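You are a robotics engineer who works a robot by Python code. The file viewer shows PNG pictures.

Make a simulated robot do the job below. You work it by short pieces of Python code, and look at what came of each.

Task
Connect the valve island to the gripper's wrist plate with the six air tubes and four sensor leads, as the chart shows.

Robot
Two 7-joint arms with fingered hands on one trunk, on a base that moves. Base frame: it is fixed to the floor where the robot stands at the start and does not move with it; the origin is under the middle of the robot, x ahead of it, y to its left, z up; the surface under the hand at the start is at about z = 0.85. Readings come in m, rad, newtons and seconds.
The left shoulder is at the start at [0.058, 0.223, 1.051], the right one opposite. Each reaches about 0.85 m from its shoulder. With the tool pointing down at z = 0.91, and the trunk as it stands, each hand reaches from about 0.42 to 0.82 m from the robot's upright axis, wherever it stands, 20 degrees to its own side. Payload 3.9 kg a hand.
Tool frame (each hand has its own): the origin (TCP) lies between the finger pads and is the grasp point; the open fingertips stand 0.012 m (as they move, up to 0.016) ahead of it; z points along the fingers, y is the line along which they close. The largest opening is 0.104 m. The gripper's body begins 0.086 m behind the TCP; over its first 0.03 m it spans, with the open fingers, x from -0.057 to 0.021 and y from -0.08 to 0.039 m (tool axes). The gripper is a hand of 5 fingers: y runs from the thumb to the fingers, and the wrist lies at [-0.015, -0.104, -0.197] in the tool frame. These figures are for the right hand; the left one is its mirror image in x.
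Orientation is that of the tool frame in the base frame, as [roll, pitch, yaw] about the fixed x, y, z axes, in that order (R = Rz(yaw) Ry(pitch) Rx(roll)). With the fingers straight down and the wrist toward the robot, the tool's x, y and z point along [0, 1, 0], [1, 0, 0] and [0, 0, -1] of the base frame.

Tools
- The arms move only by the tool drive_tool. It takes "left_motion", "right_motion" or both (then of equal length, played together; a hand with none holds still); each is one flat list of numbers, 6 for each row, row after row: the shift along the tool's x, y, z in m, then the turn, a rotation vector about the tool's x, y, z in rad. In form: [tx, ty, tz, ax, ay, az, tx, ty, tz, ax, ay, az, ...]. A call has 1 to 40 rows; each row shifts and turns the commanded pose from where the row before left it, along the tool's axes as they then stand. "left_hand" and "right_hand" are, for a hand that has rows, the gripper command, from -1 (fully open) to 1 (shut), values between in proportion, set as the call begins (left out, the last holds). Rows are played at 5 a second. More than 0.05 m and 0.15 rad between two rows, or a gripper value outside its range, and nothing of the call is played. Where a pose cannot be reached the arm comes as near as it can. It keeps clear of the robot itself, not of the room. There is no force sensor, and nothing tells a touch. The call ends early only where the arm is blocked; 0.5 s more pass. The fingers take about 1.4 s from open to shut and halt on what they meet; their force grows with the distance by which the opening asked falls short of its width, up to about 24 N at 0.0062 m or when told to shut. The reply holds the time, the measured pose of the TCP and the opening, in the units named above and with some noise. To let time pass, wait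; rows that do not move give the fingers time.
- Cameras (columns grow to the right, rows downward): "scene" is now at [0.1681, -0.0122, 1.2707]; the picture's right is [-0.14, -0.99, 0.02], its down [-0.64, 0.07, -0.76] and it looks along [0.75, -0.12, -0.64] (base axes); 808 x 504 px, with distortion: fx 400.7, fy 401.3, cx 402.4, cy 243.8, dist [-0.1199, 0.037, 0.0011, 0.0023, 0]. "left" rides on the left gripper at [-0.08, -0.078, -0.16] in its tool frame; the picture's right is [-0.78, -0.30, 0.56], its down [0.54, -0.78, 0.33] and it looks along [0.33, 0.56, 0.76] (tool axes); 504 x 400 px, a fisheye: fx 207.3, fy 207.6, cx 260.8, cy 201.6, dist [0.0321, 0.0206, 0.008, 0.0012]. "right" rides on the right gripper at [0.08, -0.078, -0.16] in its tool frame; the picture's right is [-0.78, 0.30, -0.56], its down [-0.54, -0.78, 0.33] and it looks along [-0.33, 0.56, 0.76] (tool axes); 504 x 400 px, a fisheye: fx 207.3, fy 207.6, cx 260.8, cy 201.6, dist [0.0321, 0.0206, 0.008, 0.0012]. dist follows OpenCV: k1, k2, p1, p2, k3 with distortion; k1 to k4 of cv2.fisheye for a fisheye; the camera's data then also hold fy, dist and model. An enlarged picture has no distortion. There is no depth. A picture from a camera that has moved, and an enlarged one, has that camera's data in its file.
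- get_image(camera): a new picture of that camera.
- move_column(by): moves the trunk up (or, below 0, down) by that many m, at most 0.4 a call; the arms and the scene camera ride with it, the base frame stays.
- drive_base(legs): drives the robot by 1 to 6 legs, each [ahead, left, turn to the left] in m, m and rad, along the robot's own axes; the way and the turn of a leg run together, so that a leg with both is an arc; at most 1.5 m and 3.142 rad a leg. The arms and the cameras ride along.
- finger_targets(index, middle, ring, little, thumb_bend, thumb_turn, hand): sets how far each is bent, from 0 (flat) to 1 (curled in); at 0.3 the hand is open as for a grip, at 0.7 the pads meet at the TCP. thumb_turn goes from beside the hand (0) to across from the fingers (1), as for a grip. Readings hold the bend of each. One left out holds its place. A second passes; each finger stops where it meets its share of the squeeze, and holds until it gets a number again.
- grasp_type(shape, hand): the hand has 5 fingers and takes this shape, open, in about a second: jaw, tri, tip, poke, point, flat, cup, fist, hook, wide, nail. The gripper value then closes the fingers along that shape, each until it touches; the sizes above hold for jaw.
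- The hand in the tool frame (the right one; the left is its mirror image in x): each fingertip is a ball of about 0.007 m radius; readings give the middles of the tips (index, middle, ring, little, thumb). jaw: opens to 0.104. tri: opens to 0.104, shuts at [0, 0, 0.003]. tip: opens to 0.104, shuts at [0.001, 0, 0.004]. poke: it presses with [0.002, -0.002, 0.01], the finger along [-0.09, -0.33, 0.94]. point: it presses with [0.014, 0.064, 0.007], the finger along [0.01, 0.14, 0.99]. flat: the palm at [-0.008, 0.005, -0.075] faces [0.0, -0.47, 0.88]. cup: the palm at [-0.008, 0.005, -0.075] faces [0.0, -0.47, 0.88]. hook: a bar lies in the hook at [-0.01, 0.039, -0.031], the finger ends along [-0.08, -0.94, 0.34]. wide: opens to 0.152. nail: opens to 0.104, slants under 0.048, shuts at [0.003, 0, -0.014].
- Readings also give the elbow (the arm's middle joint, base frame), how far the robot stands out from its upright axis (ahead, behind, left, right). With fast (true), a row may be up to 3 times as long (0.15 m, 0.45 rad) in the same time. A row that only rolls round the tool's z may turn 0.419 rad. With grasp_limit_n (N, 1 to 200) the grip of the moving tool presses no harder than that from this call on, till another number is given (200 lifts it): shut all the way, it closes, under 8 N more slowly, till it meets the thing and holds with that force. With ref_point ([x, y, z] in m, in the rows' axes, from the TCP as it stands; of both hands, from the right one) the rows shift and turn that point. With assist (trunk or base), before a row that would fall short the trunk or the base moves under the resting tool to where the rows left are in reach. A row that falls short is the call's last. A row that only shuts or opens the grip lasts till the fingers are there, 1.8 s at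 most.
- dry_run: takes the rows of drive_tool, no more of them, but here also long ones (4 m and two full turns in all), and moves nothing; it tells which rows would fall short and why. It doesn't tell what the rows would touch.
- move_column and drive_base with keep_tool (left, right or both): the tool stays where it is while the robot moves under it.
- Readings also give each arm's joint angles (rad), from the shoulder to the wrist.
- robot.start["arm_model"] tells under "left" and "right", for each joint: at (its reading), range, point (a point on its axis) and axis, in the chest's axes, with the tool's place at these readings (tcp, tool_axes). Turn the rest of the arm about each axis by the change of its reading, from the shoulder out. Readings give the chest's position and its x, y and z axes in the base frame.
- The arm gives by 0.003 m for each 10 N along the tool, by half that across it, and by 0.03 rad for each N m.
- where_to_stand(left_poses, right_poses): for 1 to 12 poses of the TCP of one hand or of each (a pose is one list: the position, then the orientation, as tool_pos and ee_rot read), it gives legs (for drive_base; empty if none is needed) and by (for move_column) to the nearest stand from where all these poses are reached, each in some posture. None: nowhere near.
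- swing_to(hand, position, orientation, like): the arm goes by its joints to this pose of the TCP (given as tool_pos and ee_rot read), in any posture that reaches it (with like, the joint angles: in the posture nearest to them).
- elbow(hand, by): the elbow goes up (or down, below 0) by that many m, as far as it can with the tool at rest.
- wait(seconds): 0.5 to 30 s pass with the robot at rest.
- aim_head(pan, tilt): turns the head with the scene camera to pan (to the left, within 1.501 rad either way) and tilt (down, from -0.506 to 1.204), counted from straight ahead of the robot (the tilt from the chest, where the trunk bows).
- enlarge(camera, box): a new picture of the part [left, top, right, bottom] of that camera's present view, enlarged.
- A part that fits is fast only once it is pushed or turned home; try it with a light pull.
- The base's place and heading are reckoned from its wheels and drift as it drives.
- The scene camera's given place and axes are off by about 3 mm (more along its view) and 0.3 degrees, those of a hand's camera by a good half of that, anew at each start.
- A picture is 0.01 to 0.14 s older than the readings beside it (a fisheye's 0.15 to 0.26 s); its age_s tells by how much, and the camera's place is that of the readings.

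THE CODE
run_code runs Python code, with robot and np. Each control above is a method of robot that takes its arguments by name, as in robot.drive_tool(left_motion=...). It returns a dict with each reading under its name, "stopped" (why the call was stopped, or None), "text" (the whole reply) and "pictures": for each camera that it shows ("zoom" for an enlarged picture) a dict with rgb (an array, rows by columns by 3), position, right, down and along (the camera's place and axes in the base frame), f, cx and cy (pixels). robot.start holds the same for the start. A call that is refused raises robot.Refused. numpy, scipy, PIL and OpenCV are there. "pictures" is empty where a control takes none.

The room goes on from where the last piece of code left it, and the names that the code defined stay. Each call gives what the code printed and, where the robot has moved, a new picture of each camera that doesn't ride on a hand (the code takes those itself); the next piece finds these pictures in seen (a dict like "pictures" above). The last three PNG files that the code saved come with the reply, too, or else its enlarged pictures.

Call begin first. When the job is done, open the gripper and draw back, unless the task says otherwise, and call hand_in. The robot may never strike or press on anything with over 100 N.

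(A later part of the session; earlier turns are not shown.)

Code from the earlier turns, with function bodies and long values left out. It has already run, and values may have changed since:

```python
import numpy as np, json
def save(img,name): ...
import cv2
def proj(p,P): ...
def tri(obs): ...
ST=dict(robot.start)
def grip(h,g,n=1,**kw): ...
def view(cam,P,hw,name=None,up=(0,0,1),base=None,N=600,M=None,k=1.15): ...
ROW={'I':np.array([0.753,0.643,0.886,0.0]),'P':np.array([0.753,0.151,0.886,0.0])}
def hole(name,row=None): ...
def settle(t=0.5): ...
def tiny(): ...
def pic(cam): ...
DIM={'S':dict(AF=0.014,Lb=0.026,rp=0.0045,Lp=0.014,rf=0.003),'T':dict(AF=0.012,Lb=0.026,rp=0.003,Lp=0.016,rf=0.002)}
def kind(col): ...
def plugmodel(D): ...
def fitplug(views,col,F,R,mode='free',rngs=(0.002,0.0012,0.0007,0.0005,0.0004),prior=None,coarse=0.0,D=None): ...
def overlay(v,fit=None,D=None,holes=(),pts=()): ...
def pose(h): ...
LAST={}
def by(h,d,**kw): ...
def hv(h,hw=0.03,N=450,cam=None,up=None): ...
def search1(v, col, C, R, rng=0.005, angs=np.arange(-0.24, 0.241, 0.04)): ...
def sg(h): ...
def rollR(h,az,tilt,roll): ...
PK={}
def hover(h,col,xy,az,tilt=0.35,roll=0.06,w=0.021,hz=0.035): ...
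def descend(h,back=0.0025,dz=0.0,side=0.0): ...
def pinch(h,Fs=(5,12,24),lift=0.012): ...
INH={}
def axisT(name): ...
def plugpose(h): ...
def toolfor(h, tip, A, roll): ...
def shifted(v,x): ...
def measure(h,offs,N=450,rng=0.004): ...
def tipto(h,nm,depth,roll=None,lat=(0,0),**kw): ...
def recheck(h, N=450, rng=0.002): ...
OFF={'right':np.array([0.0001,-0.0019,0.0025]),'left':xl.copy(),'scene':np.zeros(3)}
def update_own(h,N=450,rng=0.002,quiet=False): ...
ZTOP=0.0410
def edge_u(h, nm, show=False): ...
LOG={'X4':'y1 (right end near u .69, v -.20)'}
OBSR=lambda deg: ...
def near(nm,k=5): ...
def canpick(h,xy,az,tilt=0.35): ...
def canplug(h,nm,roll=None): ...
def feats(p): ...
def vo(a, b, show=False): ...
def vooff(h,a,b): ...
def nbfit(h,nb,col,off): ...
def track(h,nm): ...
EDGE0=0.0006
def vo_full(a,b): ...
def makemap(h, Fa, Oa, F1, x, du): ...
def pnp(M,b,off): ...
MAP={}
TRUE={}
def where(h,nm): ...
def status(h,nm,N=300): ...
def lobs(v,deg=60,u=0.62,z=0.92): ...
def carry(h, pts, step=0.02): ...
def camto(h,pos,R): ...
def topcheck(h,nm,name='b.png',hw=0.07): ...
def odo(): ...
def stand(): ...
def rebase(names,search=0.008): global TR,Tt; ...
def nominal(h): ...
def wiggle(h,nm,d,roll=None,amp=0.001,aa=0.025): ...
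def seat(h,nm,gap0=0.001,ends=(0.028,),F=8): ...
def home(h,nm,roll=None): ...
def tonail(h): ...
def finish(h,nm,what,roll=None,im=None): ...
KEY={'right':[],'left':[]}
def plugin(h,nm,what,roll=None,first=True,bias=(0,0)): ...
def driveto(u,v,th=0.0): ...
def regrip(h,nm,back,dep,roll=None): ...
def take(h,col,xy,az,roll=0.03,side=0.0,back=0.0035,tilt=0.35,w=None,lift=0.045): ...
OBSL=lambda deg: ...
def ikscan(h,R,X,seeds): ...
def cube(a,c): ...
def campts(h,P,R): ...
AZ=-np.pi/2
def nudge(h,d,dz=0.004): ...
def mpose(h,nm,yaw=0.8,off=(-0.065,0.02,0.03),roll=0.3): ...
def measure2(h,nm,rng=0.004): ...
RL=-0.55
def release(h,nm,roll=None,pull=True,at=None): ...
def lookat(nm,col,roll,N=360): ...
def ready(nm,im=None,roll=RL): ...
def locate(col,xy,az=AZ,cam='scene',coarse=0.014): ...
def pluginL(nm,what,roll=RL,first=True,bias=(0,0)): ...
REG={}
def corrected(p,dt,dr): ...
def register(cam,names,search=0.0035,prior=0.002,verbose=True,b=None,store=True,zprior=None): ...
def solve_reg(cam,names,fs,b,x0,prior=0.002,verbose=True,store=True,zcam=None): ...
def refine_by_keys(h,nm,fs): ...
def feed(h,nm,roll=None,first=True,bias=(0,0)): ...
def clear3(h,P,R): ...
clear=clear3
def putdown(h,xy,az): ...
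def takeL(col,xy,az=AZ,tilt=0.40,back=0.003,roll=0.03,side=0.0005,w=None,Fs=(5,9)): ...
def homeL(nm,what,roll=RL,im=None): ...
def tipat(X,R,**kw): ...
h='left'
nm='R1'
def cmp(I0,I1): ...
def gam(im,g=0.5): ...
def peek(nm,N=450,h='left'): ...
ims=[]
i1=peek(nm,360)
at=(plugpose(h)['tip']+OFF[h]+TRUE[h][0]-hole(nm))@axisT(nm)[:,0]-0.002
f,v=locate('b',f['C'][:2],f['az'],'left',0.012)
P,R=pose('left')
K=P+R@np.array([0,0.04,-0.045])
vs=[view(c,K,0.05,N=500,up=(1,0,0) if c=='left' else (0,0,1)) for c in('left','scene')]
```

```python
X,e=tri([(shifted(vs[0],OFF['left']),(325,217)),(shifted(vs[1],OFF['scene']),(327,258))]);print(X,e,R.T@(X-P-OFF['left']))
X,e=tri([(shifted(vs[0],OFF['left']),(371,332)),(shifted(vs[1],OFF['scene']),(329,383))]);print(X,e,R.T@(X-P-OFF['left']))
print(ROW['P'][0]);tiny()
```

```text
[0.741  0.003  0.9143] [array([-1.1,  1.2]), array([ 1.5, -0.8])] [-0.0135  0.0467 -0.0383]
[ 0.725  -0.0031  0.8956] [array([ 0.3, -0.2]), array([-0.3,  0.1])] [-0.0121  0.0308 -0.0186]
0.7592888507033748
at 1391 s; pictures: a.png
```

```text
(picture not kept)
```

```python
PK[h]['roll']=-0.02
v2,f2=descend(h,side=-0.002,back=0.0025)
im=overlay(v2,f2)
ok=pinch(h,Fs=(5,9))
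if ok:
    INH[h]=(np.array([-0.005,-0.0016,-0.0088]),rollR(h,0,0.28,0).T);by(h,[-0.025,0,0.04],step=0.012)
    print(ST['left_grip_width'])
save(np.hstack([im,hv(h)['rgb'] if isinstance(hv(h),dict) else hv(h)]),'a.png')
```

```text
down [ 0.7039 -0.0125  0.8572] [-89.9   0.    0. ] 0.95 [0.0002 0.0008 0.0005] [-0.0034, 0.0159, -0.0137] [-0.0026, -0.0172, -0.0145]
pinch [0.008, 0.0079, 0.0071] [-0.0039, 0.0097, -0.0145] [-0.0028, -0.0134, -0.0148]
0.0071
at 1400 s; pictures: scene, a.png
```

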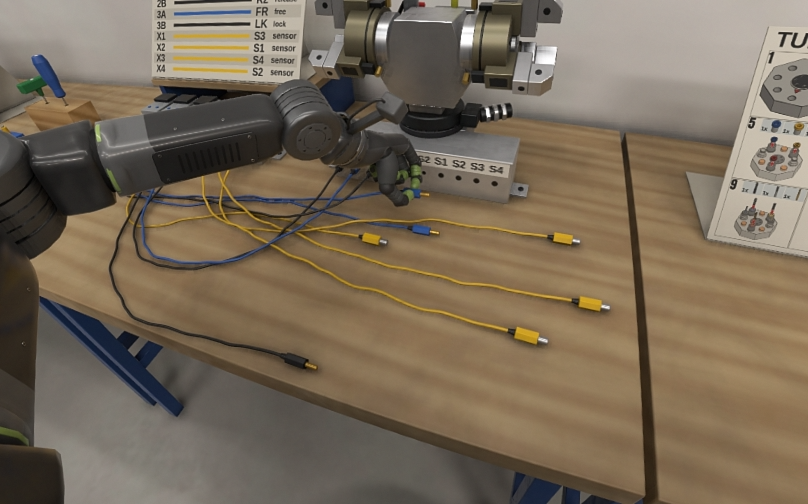

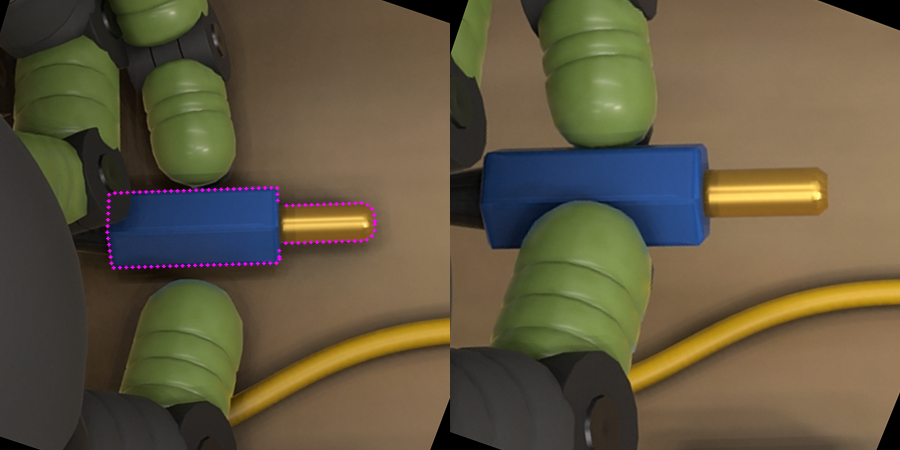

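```python
def prep(nm,roll=RL,n=3):
    h='left'
    for it in range(n):
        ready(nm,None,roll)
        Lp=DIM[kind(PK[h]['col'])]['Lp']
        if not canplug(h,nm,roll).startswith('every'): return False
        if min(clear(h,*toolfor(h,hole(nm)+[Lp+0.003,0,0],axisT(nm),roll))[0].values())<9: print('clearance too small');return False
        tipto(h,nm,-0.058,roll,lat=(0,0.025),step=0.02,astep=0.1)
        tipto(h,nm,-0.057,roll,step=0.012,free=False);tipto(h,nm,-0.02,roll,step=0.012,free=False);settle()
        tipto(h,nm,-0.057,roll,step=0.012,free=False);settle()
        v1,f1,d1,a1=recheck(h,rng=0.003);save(overlay(v1,f1),'b.png')
        if np.hypot(d1[1],d1[2])<0.0004 and np.linalg.norm(a1)<0.014: return True
        if it<n-1: tipto(h,nm,-0.058,roll,lat=(0,0.025),step=0.015,astep=0.1)
    return False
nm='G1'
ok=carry('left',[(0.61,-0.005,0.92,-1.4),(0.60,0.01,0.92,-0.9)],step=0.015)
print(ST['left_grip_width'])
if ok: print(prep(nm))
```

```text
0.0071
{'hub': 118, 'flange': 175, 'jaw': 120, 'gland': 183, 'plate': 183} every row is in reach
reg left [-1.   1.9 -1.2] change [0.6 1.7 0.6] turn [-2.3 -0.   0.5] 5 of 5 mrad 0.22 
reg scene [ 0.1  0.  -1.7] change [ 0.  -0.  -0.1] turn [-0. -0.  0.] 7 of 7 mrad 0.09 
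resid [0. 0.] in hand [-0.0039 -0.0023 -0.0087] was [-0.005  -0.0016 -0.0088] turn [ 3.5 11.1  0.4] [0.84, 0.58, 0.71]
every row is in reach
[({'hub': 48, 'flange': 72, 'jaw': 23, 'gland': 27, 'plate': 40}, array([-0.125, -0.091])), ({'hub': 45, 'flange': 67, 'jaw': 17, 'gland': 18, 'plate': 40}, array([-0.125, -0.091]))]
recheck tip mm [-0.4 -0.5 -0.6] axis deg [-0.1 -1.1 -1.7] 0.84 w 0.0065
{'hub': 117, 'flange': 172, 'jaw': 113, 'gland': 177, 'plate': 180} every row is in reach
reg left [-1.3  1.4 -1.2] change [-0.3 -0.5 -0.1] turn [-1.  -0.  -1.3] 5 of 5 mrad 0.17 
reg scene [ 0.2  0.1 -1.7] change [ 0.   0.1 -0. ] turn [-0. -0.  0.] 7 of 7 mrad 0.09 
resid [0. 0.] in hand [-0.0034 -0.002  -0.0083] was [-0.0039 -0.0023 -0.0087] turn [ 1.1 12.3  0.5] [0.84, 0.67, 0.74]
every row is in reach
[({'hub': 43, 'flange': 67, 'jaw': 17, 'gland': 21, 'plate': 42}, array([-0.122, -0.089])), ({'hub': 39, 'flange': 62, 'jaw': 13, 'gland': 13, 'plate': 42}, array([-0.122, -0.089]))]
recheck tip mm [-0.1 -0.1 -0.1] axis deg [-0.  -0.3 -0.5] 0.85 w 0.0065
True
at 1426 s; pictures: scene, a.png, b.png
```

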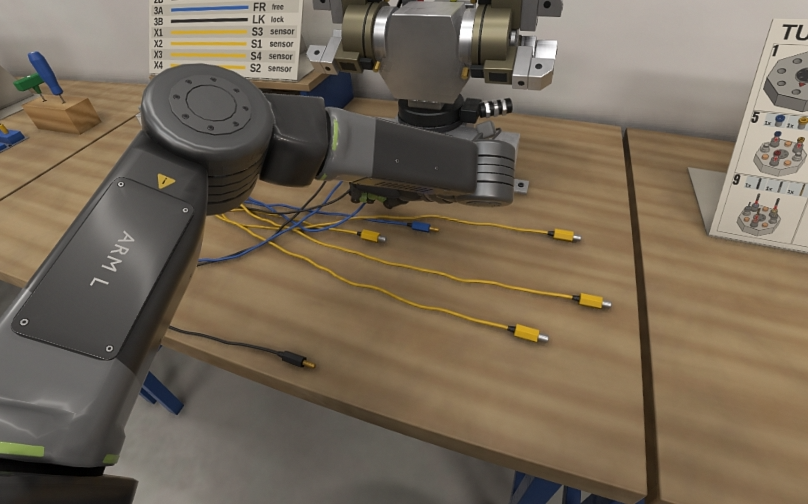

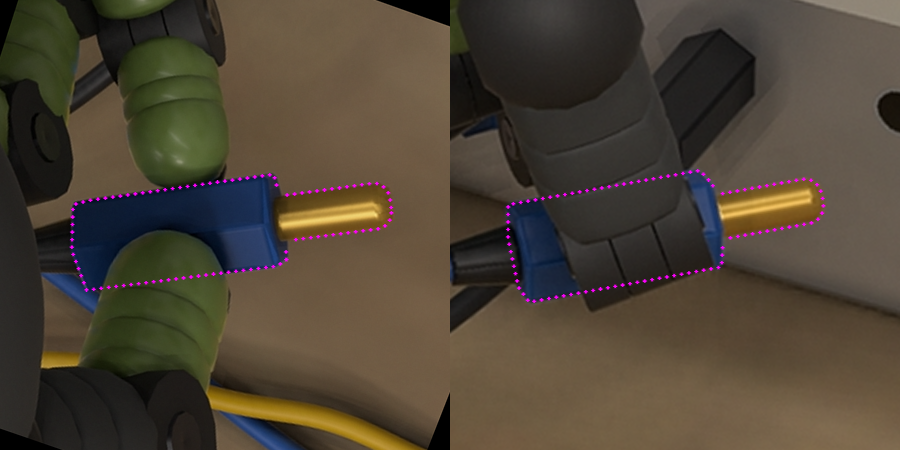

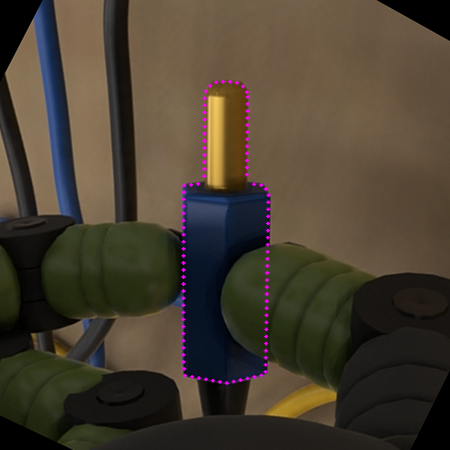

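```python
im,dep=feed(h,nm,RL,False)
print(dep)
save(im,'a.png');save(peek(nm,500),'b.png')
```

```text
reg left [-3.  -0.2 -1.6] change [-1.8 -1.6 -0.4] turn [-0.7 -0.  -4.6] 5 of 5 mrad 0.12 
recheck tip mm [0.1 0.3 0.4] axis deg [-0.   0.4  0.6] 0.85 w 0.0065
reg left [-3.2  1.3 -0. ] change [-0.1  1.5  1.6] turn [-0.8 -0.  -3.7] 5 of 5 mrad 0.09 
recheck tip mm [0.1 0.  0. ] axis deg [-0.   0.1  0.1] 0.84 w 0.0065
recheck tip mm [-0.5 -0.1  0.1] axis deg [-0.  0.  0.] 0.75 w 0.0065
vo [-0.  -0.5 -0.7  0.3  0.6 -0.5] 169 sd [0.21 0.17] edge -1.0 (0.07)
  tip [[-5.4, 0.5, 0.2], [-0.6, 0.7, 0.5], [-0.6, 0.6, 0.6], [-0.9, 0.6, 0.5], [-1.0, 0.1, 0.3]]
cmd 2.5 hand [ 1.9 -0.3 -0.6] n 98 rear moved [-1.6 -0.8 -0.2] inl 0.52 -> depth 0.3 w 0.0058 chest z 1.0593
cmd 5.5 hand [ 4.2  0.5 -0.5] n 94 rear moved [-3.2 -1.   0.4] inl 0.49 -> depth 0.9 w 0.0058 chest z 1.0585
0.000911275290106971
hand [ 4.1  0.5 -0.5] 91 w 0.0058
at 1438 s; pictures: scene, a.png, b.png
```

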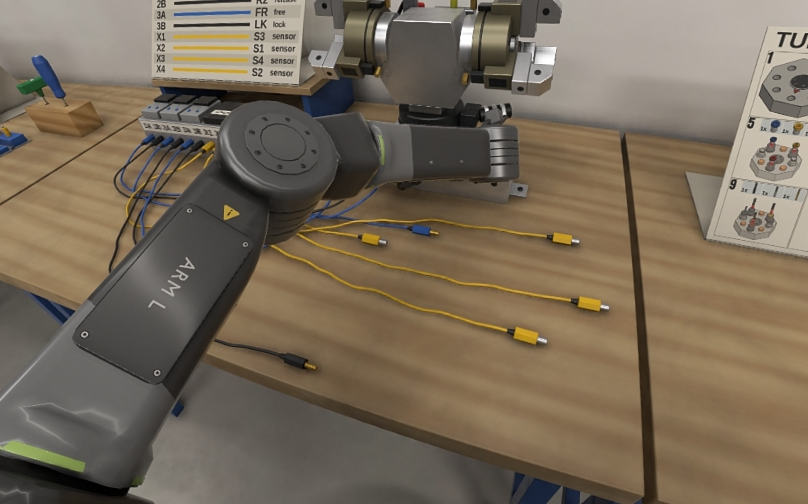

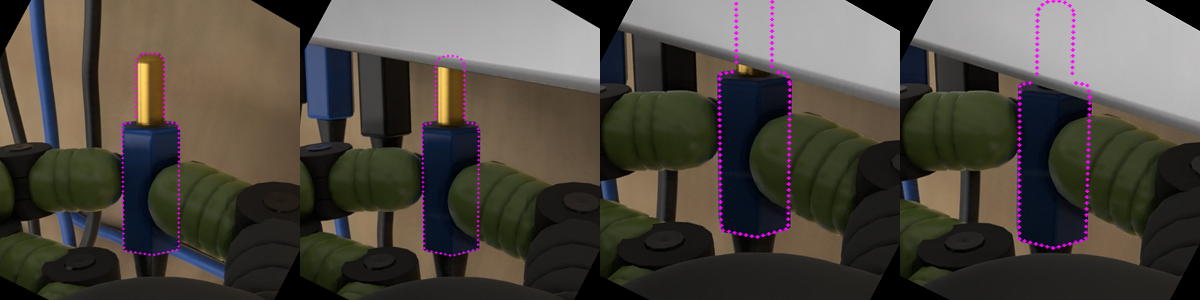

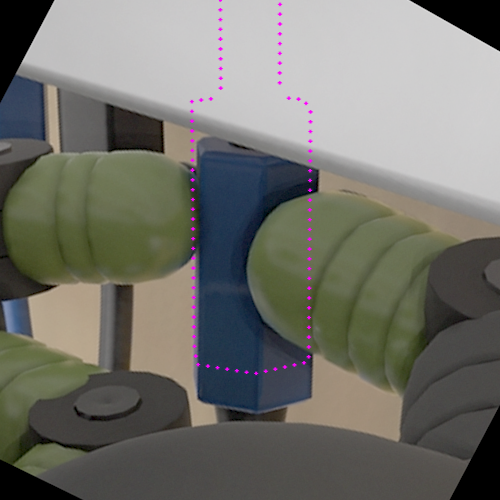

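```python
tipto(h,nm,-0.012,RL,step=0.003,free=False);settle()
C,Rt=INH[h];INH[h]=(C-Rt[:,0]*0.0038,Rt)
tipto(h,nm,-0.058,RL,lat=(0,0.02),step=0.012,astep=0.1)
ready(nm,None,RL)
ok=carry('left',[(0.62,0.03,0.915,-1.2),(0.56,0.03,0.91,-1.65)],step=0.015)
print(ST['left_grip_width'])
putdown('left',(0.548,0.03),np.radians(-100));settle()
f,v=locate('b',(0.548,0.03),np.radians(-100),'left',0.012)
save(overlay(v,f),'b.png')
```

```text
{'hub': 109, 'flange': 167, 'jaw': 104, 'gland': 169, 'plate': 176} every row is in reach
reg left [-0.9  1.  -0.6] change [ 1.7 -0.4 -0.4] turn [-1.7 -0.  -2.8] 5 of 5 mrad 0.22 
reg scene [ 0.1  0.  -1.6] change [-0.1 -0.   0.1] turn [-0. -0.  0.] 7 of 7 mrad 0.06 
resid [0.0002 0.0002] in hand [-0.0001 -0.0024 -0.0085] was [ 0.0003 -0.002  -0.009 ] turn [ 2.3 14.3  0.2] [0.84, 0.56, 0.69]
every row is in reach
[({'hub': 41, 'flange': 62, 'jaw': 16, 'gland': 13, 'plate': 39}, array([-0.123, -0.089])), ({'hub': 38, 'flange': 58, 'jaw': 17, 'gland': 5, 'plate': 39}, array([-0.123, -0.089]))]
0.0058
located [0.5475 0.0291 0.8572] -101.6 0.68
at 1455 s; pictures: scene, a.png, b.png
```

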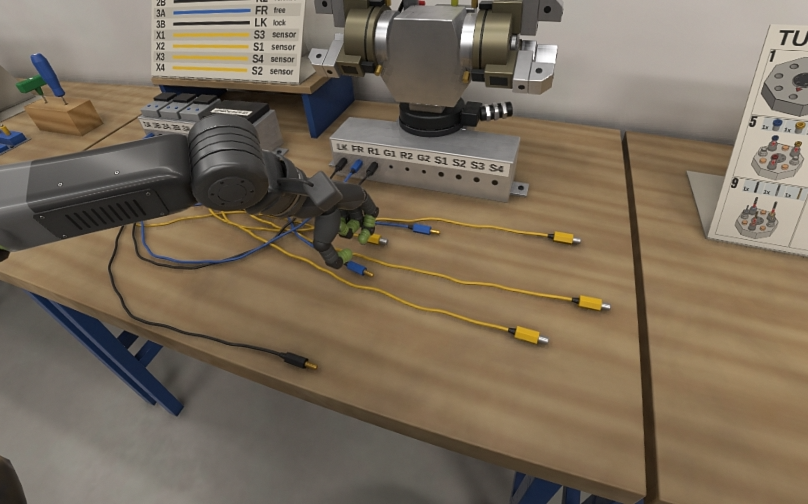

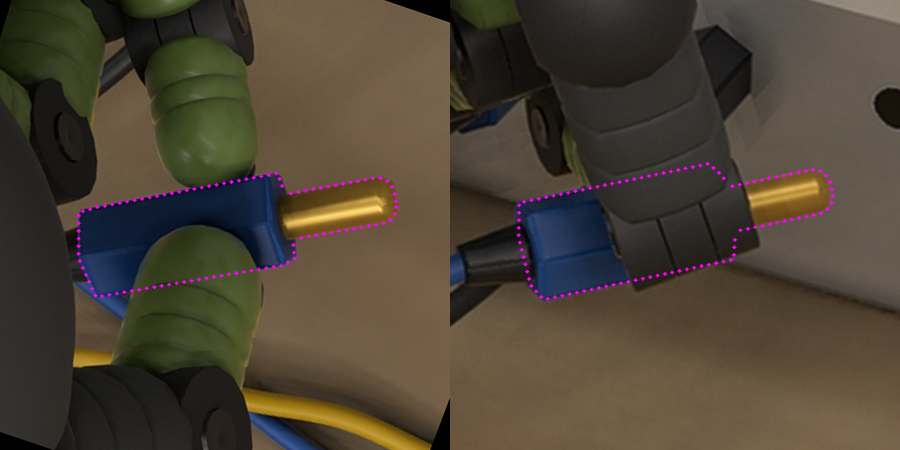

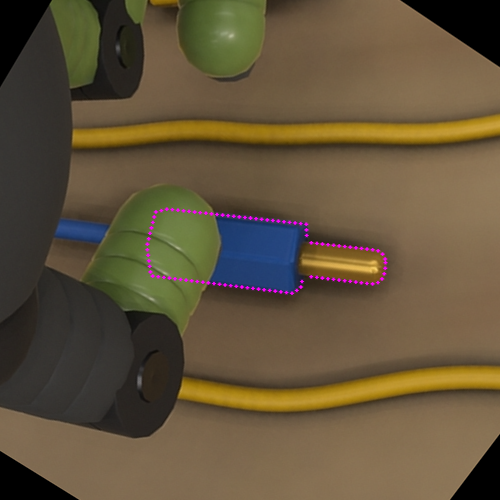

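```python
PB={}
def tv(N=500):
    P,R=pose('left');C,Rt=PB['I'];v=view('left',P+R@(C-Rt[:,0]*0.002),0.026,N=N,up=R@Rt[:,0]);v['g']=gam(v['rgb'],0.55);return v
def setref():
    PB['I']=INH['left'];v=tv();pp=plugpose('left');D=DIM[kind(pp['col'])]
    uv=proj(v,pp['C']+pp['R'][:,0]*0.0135+plugmodel(D)[0]@pp['R'].T);rear=uv[6:];x0=rear[:,0].min();y0=np.sort(rear[:,1])[-3:].mean()
    PB['box']=(int(x0-6),int(y0-22),int(x0+52),int(y0+18));PB['ref']=v['g'];return v
def slip():
    v=tv();a,b,c,d=PB['box'];T=PB['ref'][b:d,a:c].astype(np.float32);m=28;m2=60
    S=v['g'][b-m:min(d+m2,500),a-m:c+m].astype(np.float32);r=cv2.matchTemplate(S,T,cv2.TM_CCOEFF_NORMED);j,i=np.unravel_index(np.argmax(r),r.shape)
    im=v['g'].copy();cv2.rectangle(im,(a,b),(c,d),(255,0,255),1);cv2.rectangle(im,(a+i-m,b+j-m),(c+i-m,d+j-m),(0,255,255),1)
    k=0.052/500;return (j-m)*k,-(i-m)*k,float(r.max()),im[60:460,100:400]
def align(nm,roll=RL):
    h='left';tipto(h,nm,-0.057,roll,step=0.012,free=False);settle()
    few=len(near(nm))<=2
    ok,fs=register(h,near(nm));update_own(h,rng=0.003)
    if few and ok: refine_by_keys(h,nm,fs)
    hist=[OFF[h].copy()]
    tipto(h,nm,-0.046,roll,step=0.008,free=False);settle()
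    ok,fs=register(h,near(nm),0.003)
    if few and ok: refine_by_keys(h,nm,fs)
    v0,f0=update_own(h)
    if not ok: print('no registration');return False
    dt,dr=REG[h]['dt'],REG[h]['dr'];Fa=corrected(pic(h),dt,dr);feats(Fa);KEY[h].append(Fa)
    hist.append(OFF[h].copy());OFF[h]=np.mean(hist,0)
    tipto(h,nm,-0.007,roll,step=0.01,free=False);settle()
    v,f=update_own(h)
    F1=corrected(pic(h),dt,dr);x,ni,sd,_,_=vo_full(Fa,F1);keep=OFF[h].copy()
    Ed=hole(nm)+[0,sg(h)*0.045,ZTOP];OFF[h]=dt+x[:3]+np.cross(dr+x[3:],Ed-F1['position']);e,c=edge_u(h,nm)
    du=(e+EDGE0)*1.0 if c>0.04 and abs(e+EDGE0)<0.0025 else 0.0
    print('vo',np.round(x*1000,1),ni,'sd',np.round(sd[1:3]*1000,2),'edge %.1f (%.2f)'%(e*1000,c))
    MAP[h]=makemap(h,Fa,np.zeros(3),F1,x,du*0.7);OFF[h]=keep;PB['hist']=hist;PB['im0']=overlay(v,f);return True
def attempt(nm,roll=RL,bias=(0,0),d0=0.0):
    # creep forward, trimming sideways on the way; stop at the first slip of the plug in the fingers
    h='left';hist=PB['hist'];log=[];ims=[]
    for it,d in enumerate((-0.005,-0.004,-0.003,-0.0022,-0.0017,-0.0021,-0.0016,-0.002,-0.0015)):
        err,o,n=where(h,nm);hist.append(OFF[h]+o);log.append(np.round(err*1000,1).tolist())
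        if it>=4 and np.hypot(err[1]-bias[0],err[2]-bias[1])<0.0005: break
        OFF[h]=np.mean(hist[-4:],0);tipto(h,nm,d0+d,roll,lat=bias,step=0.002,free=False);settle()
    print('  tip',log);setref()
    for d in(-0.0003,0.0008,0.0019,0.003,0.0045,0.0065,0.009):
        tipto(h,nm,d0+d,roll,lat=bias,step=0.0015,free=False);settle();err,o,n=where(h,nm);s,l,q,im=slip();ims.append(im)
        print('  cmd %.1f hand'%((d0+d)*1000),np.round(err*1000,1),'slip %.1f left %.1f q %.2f'%(s*1000,l*1000,q),'w',ST[h+'_grip_width'])
        if s>(0.0008 if d<0.004 else 0.0014):
            dc=err[0]-s;tipto(h,nm,d0+min(d,0.002)-0.0045,roll,lat=bias,step=0.002,free=False);settle();s2,l2,q2,im=slip();ims.append(im)
            print('  blocked at %.1f, left over %.1f %.1f'%(dc*1000,s2*1000,l2*1000));update_own(h);save(np.hstack(ims[-4:]),'a.png');return False
    save(np.hstack(ims[-4:]),'a.png');return True
def drivehome(nm,what,roll=RL,bias=(0,0)):
    h='left';Lp=DIM[kind(PK[h]['col'])]['Lp'];grip(h,1.0,2,grasp_limit_n=24,free=False);ims=[];last=-1
    for d in Lp+np.array([-0.001,0.003,0.005,0.007,0.0085]):
        tipto(h,nm,d,roll,lat=bias,step=0.002,free=False);settle();err,o,n=where(h,nm);s,l,q,im=slip();ims.append(im)
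        P,R=pose(h);c,vr=clear(h,P+OFF[h]+o,R);dep=err[0]-s
        print('  cmd %.1f hand'%(d*1000),np.round(err*1000,1),'slip %.1f q %.2f depth %.1f'%(s*1000,q,dep*1000),'w',ST[h+'_grip_width'],'clear',min(c.values()))
        if min(c.values())<9 or -o[0]>0.007 or s>0.005: break
        if d>Lp+0.004 and dep>Lp-0.0015 and dep-last<0.0007: break
        last=dep
    save(np.hstack(ims[-4:]),'b.png')
    if dep<0.008: print('not in');return False
    at=(plugpose(h)['tip']+OFF[h]+TRUE[h][0]-hole(nm))@axisT(nm)[:,0]-0.002
    release(h,nm,roll,pull=dep>Lp-0.0015,at=at);LOG[nm]=what
    save(lookat(nm,PK[h]['col'],roll,450),'a.png');return True
ok,im=takeL('b',f['C'][:2],f['az'],back=0.005,side=0.0,tilt=0.42)
save(im,'c.png')
if ok:
    ok=carry('left',[(0.58,0.02,0.92,-1.4),(0.62,0.03,0.92,-0.9)],step=0.015)
    if ok: print(prep(nm))
```

```text
hover [0.5468 0.0285 0.8572] [-101.8   -0.     0.1] 0.79 w 0.0192
down [0.5479 0.0287 0.8572] [-101.9   -0.    -0. ] 0.97 [-0.0005  0.0009  0.0003] [-0.0036, 0.0173, -0.0145] [-0.0027, -0.0171, -0.0154]
pinch [0.0078, 0.0074, 0.0071] [-0.0035, 0.0104, -0.0128] [-0.003, -0.0129, -0.0149]
{'hub': 118, 'flange': 175, 'jaw': 120, 'gland': 183, 'plate': 183} every row is in reach
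reg left [-0.3 -0.  -1.9] change [ 0.5 -1.  -1.3] turn [-0.8 -0.  -4.7] 5 of 5 mrad 0.23 
reg scene [ 0.1  0.  -1.6] change [ 0. -0. -0.] turn [-0. -0.  0.] 7 of 7 mrad 0.06 
resid [0.0001 0.0001] in hand [-0.0061 -0.0018 -0.0089] was [-0.005  -0.0016 -0.0088] turn [ 0.4  9.8 -2.8] [0.86, 0.57, 0.71]
every row is in reach
[({'hub': 46, 'flange': 74, 'jaw': 21, 'gland': 33, 'plate': 44}, array([-0.122, -0.088])), ({'hub': 42, 'flange': 69, 'jaw': 16, 'gland': 24, 'plate': 44}, array([-0.122, -0.088]))]
recheck tip mm [0.3 0.4 0.5] axis deg [-0.   0.9  1.4] 0.81 w 0.0065
{'hub': 116, 'flange': 172, 'jaw': 116, 'gland': 179, 'plate': 180} every row is in reach
reg left [-1.8  2.2 -1.7] change [-1.5  2.2  0.2] turn [-1.9 -0.  -1.7] 5 of 5 mrad 0.18 
reg scene [ 0.1  0.  -1.7] change [-0.   0.  -0.1] turn [ 0.  0. -0.] 7 of 7 mrad 0.08 
resid [0.0001 0.0001] in hand [-0.0064 -0.0022 -0.0085] was [-0.0061 -0.0018 -0.0089] turn [ 2.7  9.8 -2.2] [0.83, 0.6, 0.73]
every row is in reach
[({'hub': 50, 'flange': 76, 'jaw': 24, 'gland': 35, 'plate': 42}, array([-0.124, -0.09 ])), ({'hub': 46, 'flange': 71, 'jaw': 20, 'gland': 26, 'plate': 42}, array([-0.124, -0.09 ]))]
recheck tip mm [-0.  -0.2 -0.3] axis deg [-0.  -0.2 -0.3] 0.82 w 0.0064
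True
at 1491 s; pictures: scene, c.png, a.png, b.png
```

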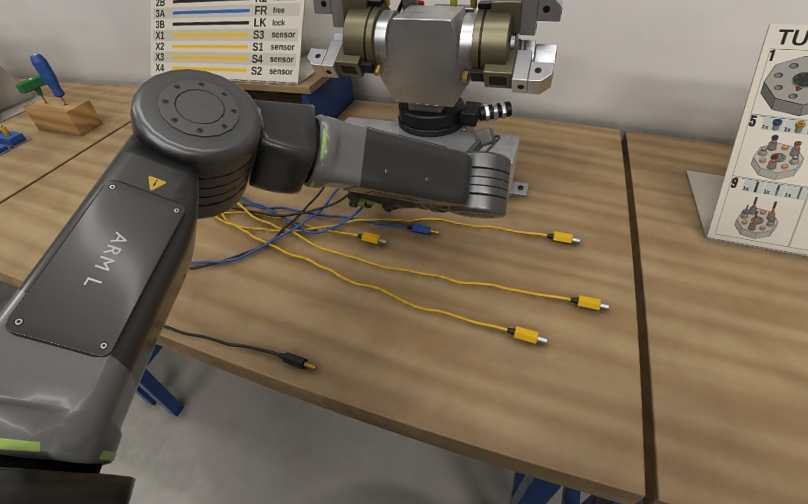

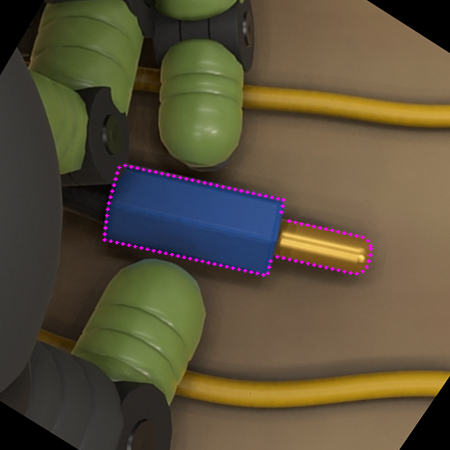

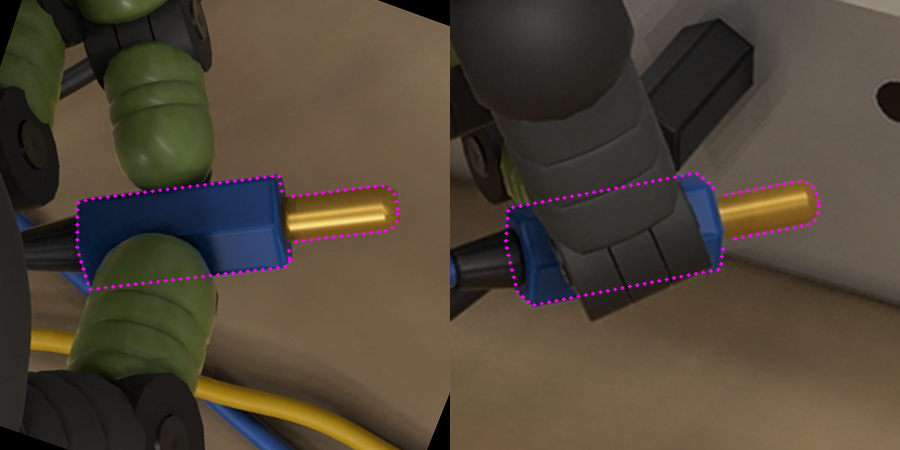

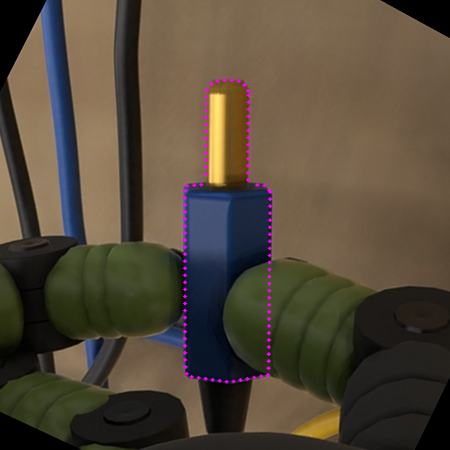

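```python
def measure2(h,nm,rng=0.004):
    b=pic('scene');register(h,near(nm));cl=pic(h)['position'];register('scene',near(nm,7),b=b)
    X=plugpose(h)['tip'];o={c:REG[c]['dt']+np.cross(REG[c]['dr'],X-p) for c,p in((h,cl),('scene',b['position']))}
    print('offs',{c:np.round(x*1000,1) for c,x in o.items()})
    return measure(h,o,rng=rng)
B=(0.0003,0.0004)
if align(nm): print(attempt(nm,RL,B))
```

```text
reg left [-1.5  1.2 -0.4] change [ 0.2 -0.9  1.3] turn [-1.5 -0.  -3. ] 5 of 5 mrad 0.17 
recheck tip mm [-0.  -0.2 -0.3] axis deg [-0.  -0.2 -0.3] 0.81 w 0.0064
reg left [-1.8  0.5 -1.5] change [-0.3 -0.7 -1.1] turn [-0.2  0.  -8.7] 5 of 5 mrad 0.12 
recheck tip mm [-0.1 -0.   0. ] axis deg [-0.  0.  0.] 0.84 w 0.0064
recheck tip mm [-0.6 -0.7 -0.8] axis deg [-0.1 -1.6 -2.4] 0.85 w 0.0061
vo [ 0.   0.7 -1.2  0.   0.5 -1.6] 201 sd [0.19 0.1 ] edge -0.2 (0.03)
  tip [[-7.3, -0.2, -2.3], [-4.7, 1.4, 0.0], [-4.7, 1.2, -0.1], [-3.4, 0.2, 0.8], [-2.7, -0.2, 0.7], [-1.8, -0.4, 1.7], [-2.2, 0.6, 0.5]]
  cmd -0.3 hand [-0.2 -0.3  0.4] slip 0.0 left 0.0 q 1.00 w 0.0052
  cmd 0.8 hand [1.  0.2 0.2] slip 0.4 left -0.2 q 1.00 w 0.0052
  cmd 1.9 hand [2.  0.  0.5] slip 1.2 left -0.3 q 0.98 w 0.0058
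  blocked at 0.8, left over 1.5 -0.2
recheck tip mm [-0.8  0.8  1.5] axis deg [-0.4  2.5  3.9] 0.83 w 0.0057
False
at 1506 s; pictures: scene, a.png
```

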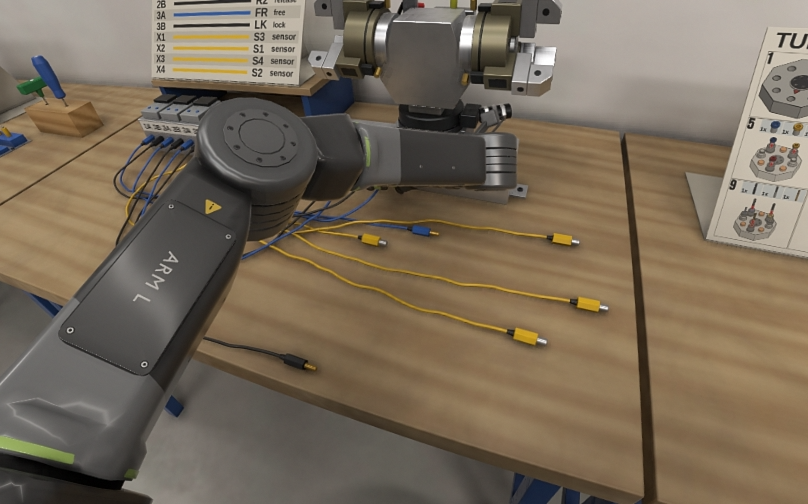

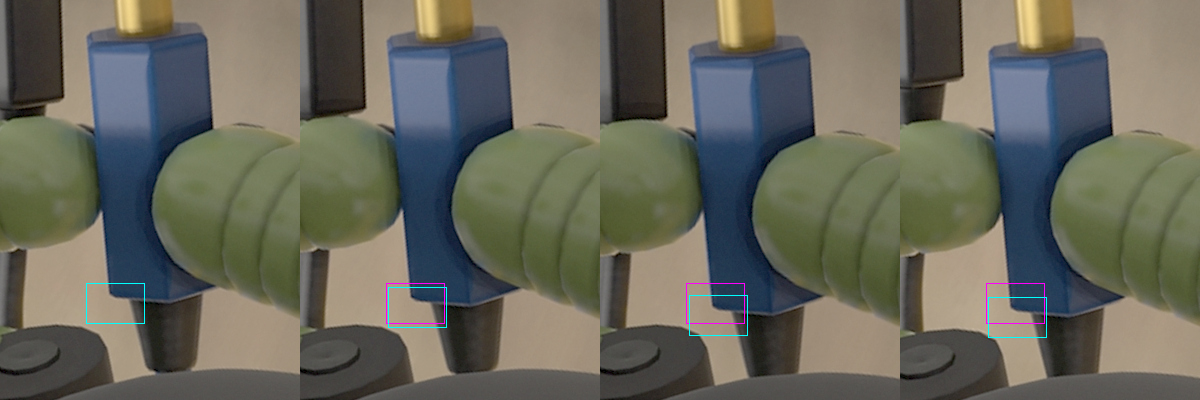

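```python
def ownfit(N=450,rng=0.002):
    h='left';P,R=pose(h);pp=plugpose(h);col=pp['col']
    v=view(h,pp['C']+pp['R'][:,0]*0.004,0.032,N=N,up=pp['R'][:,0])
    a=pp['C']-v['position'];D=np.linalg.norm(a);a/=D
    F,R2=search1(v,col,pp['C'],pp['R'],rng,np.arange(-0.12,0.121,0.04))
    f=fitplug([v],col,F,R2,rngs=(0.0008,0.0005,0.0004,0.0004),prior=lambda f_,r_:[((f_-r_[:,0]*0.0135-v['position'])@a-D)/0.00005])
    n=np.cross(a,pp['R'][:,0]);n/=np.linalg.norm(n)
    out=np.degrees([np.arcsin(-a@f['R'][:,0]),np.arcsin(-a@pp['R'][:,0]),n@f['R'][:,0]]);rl=np.degrees(np.arctan2(-a@f['R'][:,1],-a@f['R'][:,2]))
    print('own: toward cam %.1f (model %.1f) in-plane %.1f roll %.0f'%(*out,rl),'C',np.round([(f['C']-pp['C'])@pp['R'][:,0]*1000,(f['C']-pp['C'])@n*1000],1),'inl %.2f'%f['inl'],'w',ST[h+'_grip_width'])
    return v,f
ims=[]
for k in range(2): v,f=ownfit()
ims.append(overlay(v,f))
tipto(h,nm,-0.057,RL,step=0.012,free=False);settle()
for k in range(2): v,f=ownfit()
ims.append(overlay(v,f))
tipto(h,nm,-0.058,RL,lat=(0,0.025),step=0.015,astep=0.1);I0=INH[h]
ready(nm,None,RL);cmp(I0,INH[h])
for k in range(2): v,f=ownfit()
ims.append(overlay(v,f));save(np.hstack(ims),'b.png')
```

```text
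own: toward cam 20.0 (model 10.2) in-plane -0.1 roll -30 C [0.1 0.1] inl 0.83 w 0.0057
own: toward cam 20.0 (model 10.2) in-plane -0.1 roll -30 C [0.1 0.1] inl 0.83 w 0.0057
own: toward cam 11.3 (model 10.2) in-plane 0.2 roll -28 C [-0. -0.] inl 0.83 w 0.0057
own: toward cam 11.1 (model 10.2) in-plane 0.2 roll -28 C [-0. -0.] inl 0.83 w 0.0057
{'hub': 123, 'flange': 177, 'jaw': 121, 'gland': 184, 'plate': 183} every row is in reach
reg left [-1.3  2.5 -1.2] change [1.  0.9 0.3] turn [-1.2 -0.   1.4] 5 of 5 mrad 0.12 
reg scene [ 0.1 -0.  -1.6] change [ 0.  -0.1  0.1] turn [-0. -0.  0.] 7 of 7 mrad 0.07 
offs {'left': array([-1.3,  2.4, -1.2]), 'scene': array([ 0.1, -0. , -1.6])}
resid [0. 0.] in hand [-0.0055 -0.0022 -0.0078] was [-0.0058 -0.0025 -0.0086] turn [ 2.5 13.5 -2.7] [0.85, 0.65, 0.74]
every row is in reach
[({'hub': 44, 'flange': 68, 'jaw': 19, 'gland': 23, 'plate': 41}, array([-0.123, -0.089])), ({'hub': 41, 'flange': 63, 'jaw': 14, 'gland': 15, 'plate': 41}, array([-0.123, -0.089]))]
dC [-0.   0.3 -0.9] dtip [-0.1 -0.7  0.9] daxis deg [-0.2 -2.   3.6]
own: toward cam 12.9 (model 14.3) in-plane -0.0 roll -27 C [-0.  -0.1] inl 0.85 w 0.0057
own: toward cam 13.1 (model 14.3) in-plane 0.0 roll -27 C [-0.  -0.1] inl 0.84 w 0.0057
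at 1512 s; pictures: scene, a.png, b.png
```

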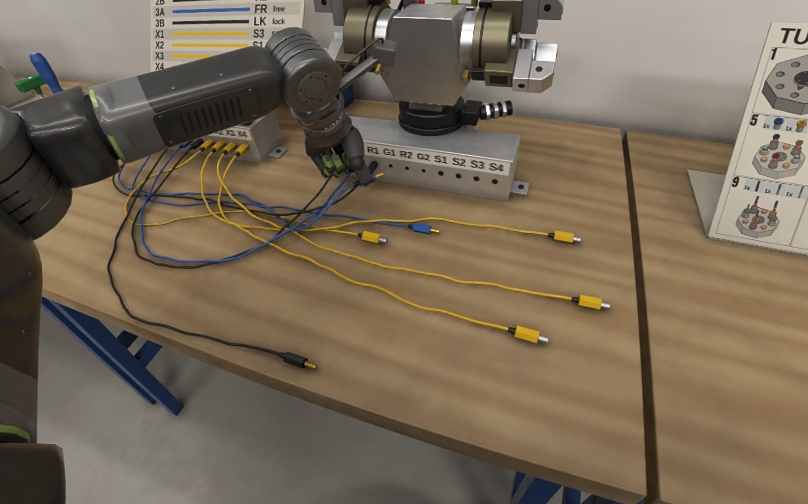

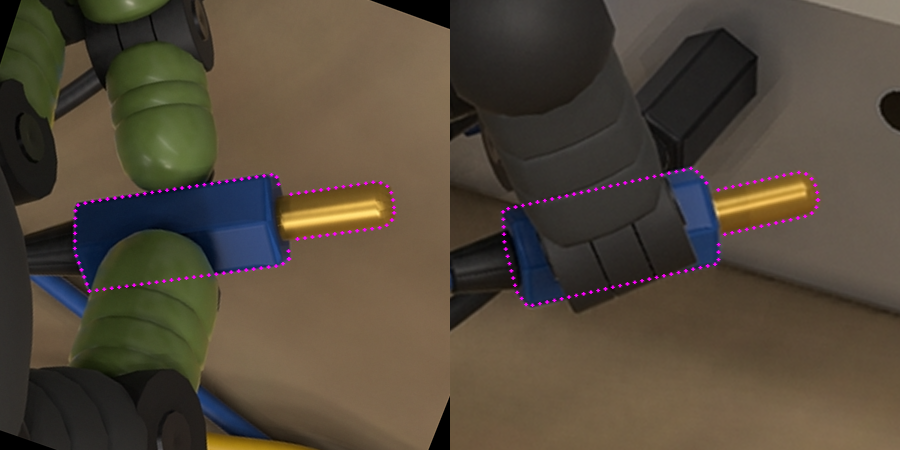

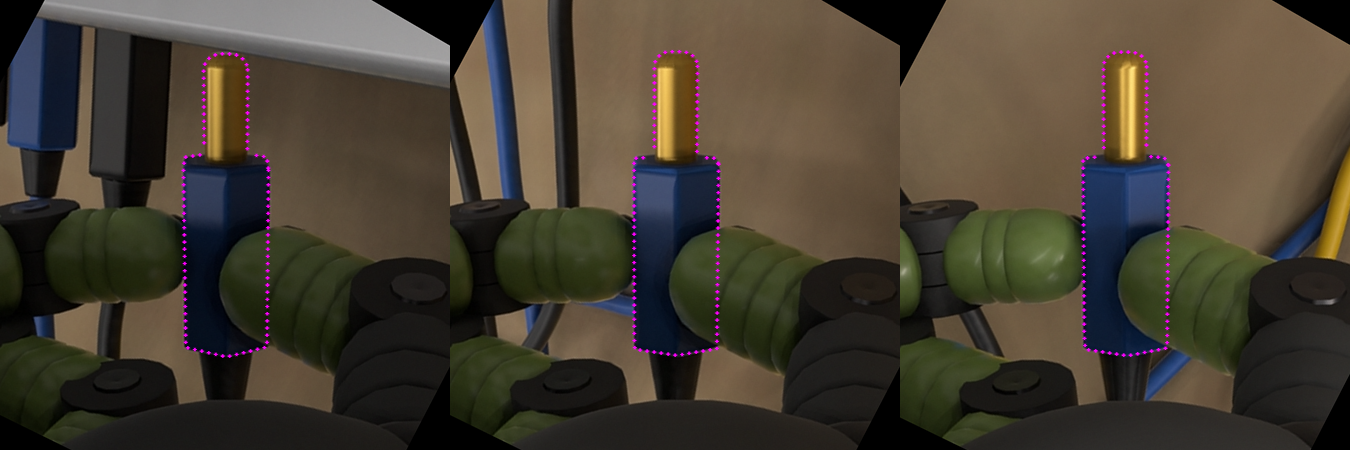

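```python
def attempt(nm,roll=RL,bias=(0,0),d0=0.0):
    # creep forward, trimming sideways on the way; stop at the first slip of the plug in the fingers
    h='left';hist=PB['hist'];log=[];ims=[];setref()
    for it,d in enumerate((-0.005,-0.004,-0.003,-0.0022,-0.0017,-0.0021,-0.0016,-0.002,-0.0015,-0.002,-0.0015)):
        if it:
            v,f,dt,da=recheck_q()
            if f['inl']>0.6 and (np.hypot(dt[1],dt[2])>0.00025 or abs(dt[0])>0.0005): update_own(h);continue_=True
        err,o,n=where(h,nm);hist.append(OFF[h]+o);log.append(np.round(err*1000,1).tolist())
        if it>=4 and np.hypot(err[1]-bias[0],err[2]-bias[1])<0.0005: break
        OFF[h]=np.mean(hist[-4:],0);tipto(h,nm,d0+d,roll,lat=bias,step=0.002,free=False);settle()
    print('  tip',log);setref()
    for d in(-0.0003,0.0008,0.0019,0.003,0.0045,0.0065,0.009):
        tipto(h,nm,d0+d,roll,lat=bias,step=0.0015,free=False);settle();err,o,n=where(h,nm);s,l,q,im=slip();ims.append(im)
        print('  cmd %.1f hand'%((d0+d)*1000),np.round(err*1000,1),'slip %.1f left %.1f q %.2f'%(s*1000,l*1000,q),'w',ST[h+'_grip_width'])
        if s>(0.0008 if d<0.004 else 0.0014):
            dc=err[0]-s;tipto(h,nm,d0+min(d,0.002)-0.0045,roll,lat=bias,step=0.002,free=False);settle();s2,l2,q2,im=slip();ims.append(im)
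            print('  blocked at %.1f, left over %.1f %.1f'%(dc*1000,s2*1000,l2*1000));update_own(h);save(np.hstack(ims[-4:]),'a.png');return False
    save(np.hstack(ims[-4:]),'a.png');return True
import io,contextlib
def recheck_q():
    with contextlib.redirect_stdout(io.StringIO()): return recheck('left')
tipto(h,nm,-0.058,RL,lat=(0,0.025),step=0.02,astep=0.1)
B=(0.0001,0.0002)
if align(nm): print(attempt(nm,RL,B))
```

```text
reg left [-2.  -2.  -1.4] change [-0.8 -4.5 -0.2] turn [-2.5 -0.  -4.2] 5 of 5 mrad 0.17 
recheck tip mm [-0.2 -0.   0. ] axis deg [-0.  -0.1 -0.2] 0.84 w 0.0057
reg left [-2.6 -1.9 -1.9] change [-0.6  0.2 -0.5] turn [-2.5 -0.  -8.7] 5 of 5 mrad 0.18 
recheck tip mm [-0.1 -0.  -0. ] axis deg [-0.  -0.1 -0.1] 0.84 w 0.0057
recheck tip mm [-0.7 -0.6 -0.6] axis deg [-0.  -0.6 -1. ] 0.83 w 0.0059
vo [ 0.   0.8 -1.   4.2 -3.9 -2. ] 173 sd [0.22 0.1 ] edge -1.0 (0.07)
recheck tip mm [-0.6  0.3  0.8] axis deg [-0.   0.6  0.9] 0.73 w 0.0059
recheck tip mm [-0.6  0.2  0.6] axis deg [-0.   0.4  0.6] 0.69 w 0.0061
recheck tip mm [-0.7 -0.1  0.1] axis deg [-0.  0.  0.] 0.66 w 0.0061
recheck tip mm [-0.7 -0.1  0.1] axis deg [-0.   0.   0.1] 0.67 w 0.0061
recheck tip mm [-0.7 -0.2  0.1] axis deg [ 0. -0. -0.] 0.68 w 0.0061
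  tip [[-6.9, 1.0, -1.1], [-5.0, 1.9, 0.4], [-3.3, 1.8, -0.1], [-1.8, 0.6, -0.1], [-2.4, 0.3, -0.5], [-2.4, -0.1, 0.5]]
  cmd -0.3 hand [-0.1  0.5  0.6] slip 0.0 left 0.0 q 1.00 w 0.0061
  cmd 0.8 hand [0.6 0.4 0.4] slip 0.0 left 0.0 q 1.00 w 0.0061
  cmd 1.9 hand [1.6 0.4 0.5] slip 0.7 left 0.1 q 1.00 w 0.0062
  cmd 3.0 hand [2.4 0.4 1.3] slip 1.5 left -0.7 q 0.99 w 0.0061
  blocked at 1.0, left over 0.9 -0.3
recheck tip mm [-2.6 -0.9 -0.2] axis deg [-0.  -0.2 -0.3] 0.68 w 0.005
False
at 1531 s; pictures: scene, a.png
```

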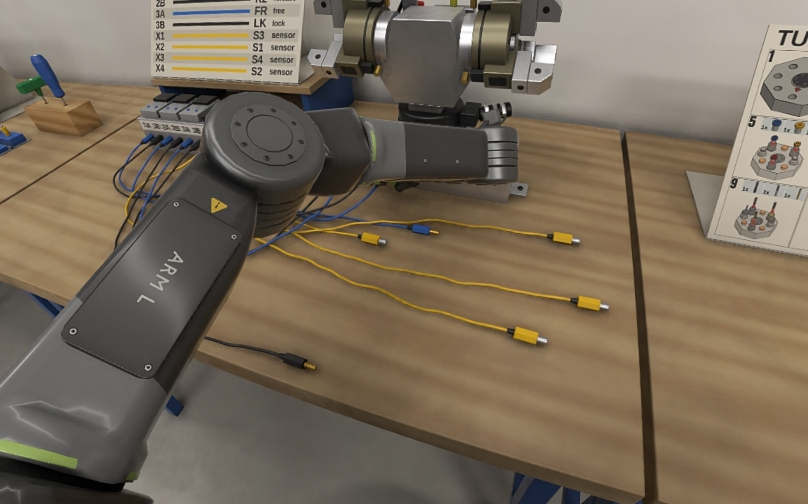

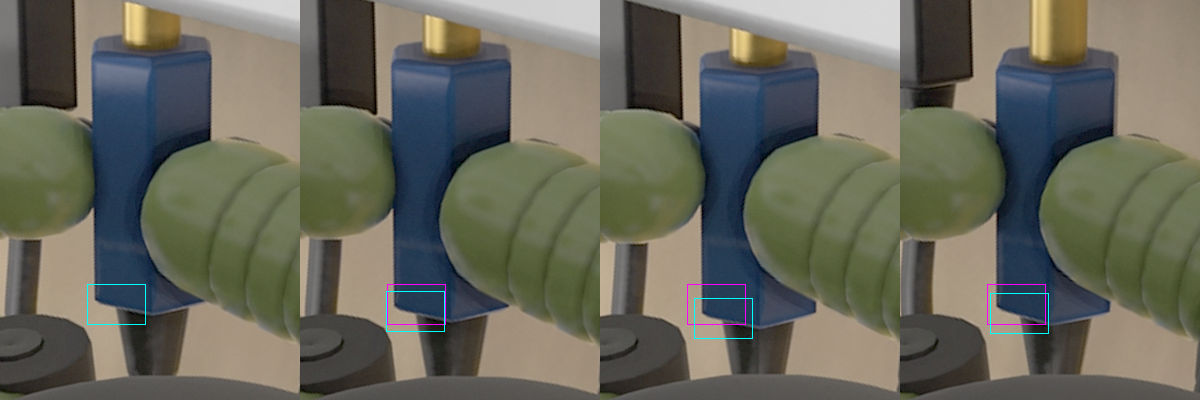

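```python
tipto(h,nm,-0.02,RL,step=0.005,free=False);settle()
print([ (j['range']) for j in robot.start['arm_model']['right']['joints']] if 'joints' in robot.start['arm_model']['right'] else robot.start['arm_model']['right'])
print([k for k in ST.keys()]);print(ST.get('right_joints'),pose('right'),ST.get('left_elbow'))
tiny()
```

```text
{'at': [2.01062, 0.58975, -1.05069, 1.42367, -1.93051, 1.81183, -2.43334], 'range': [[-1.15192, 2.96706], [-0.40143, 2.56563], [-2.56563, 2.56563], [0.03491, 2.51327], [-2.86234, 2.86234], [-2.00713, 2.00713], [-3.00197, 3.00197]], 'point': [[0.0376, -0.1541, 0.0003], [0.0376, -0.2237, 0.0002], [0.1114, -0.2783, 0.0351], [0.2881, -0.3915, 0.1297], [0.3344, -0.3435, 0.2027], [0.4025, -0.2136, 0.3468], [0.4426, -0.2136, 0.3091]], 'axis': [[0.0001, -1.0, -0.0006], [0.4279, 0.0006, -0.9038], [0.7512, -0.5563, 0.3553], [-0.6211, -0.4135, 0.6658], [0.3312, 0.6315, 0.7011], [-0.4462, 0.7595, -0.4733], [0.7283, 0.0008, -0.6853]], 'slides': [False, False, False, False, False, False, False], 'tcp': [0.5388, -0.1985, 0.1701], 'tool_axes': [[-0.0005, 1.0, 0.0006], [0.9856, 0.0004, 0.1692], [0.1692, 0.0007, -0.9856]]}
['stopped', 'text', 'time', 'left_tool_pos', 'left_ee_rot', 'left_grip_width', 'left_shape', 'left_bend', 'left_fingertips', 'left_joint angles', 'left_elbow', 'right_tool_pos', 'right_ee_rot', 'right_grip_width', 'right_shape', 'right_bend', 'right_fingertips', 'right_joint angles', 'right_elbow', 'trunk travel left (down, up)', 'robot x, y, heading', 'stands out', 'chest position', 'chest axes', 'head pan, tilt', 'pictures', 'arm_model', "right joints allow a turn about the tool's z of", "left joints allow a turn about the tool's z of", 'right hand out of reach, approached as far as the arm can']
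None (array([ 0.5141, -0.581 ,  1.121 ]), array([[-0.0526,  0.9986, -0.0013],
       [ 0.9986,  0.0526, -0.0012],
       [-0.0011, -0.0013, -1.    ]])) [0.4133, -0.1242, 1.1056]
at 1533 s; pictures: scene, a.png
```

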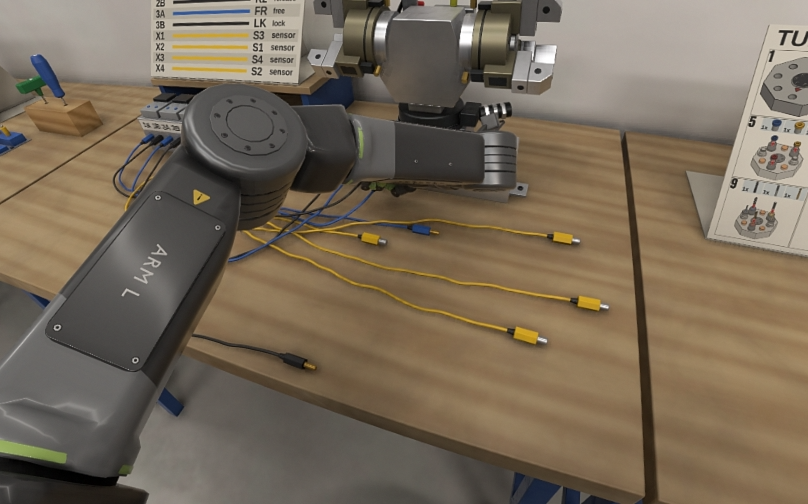

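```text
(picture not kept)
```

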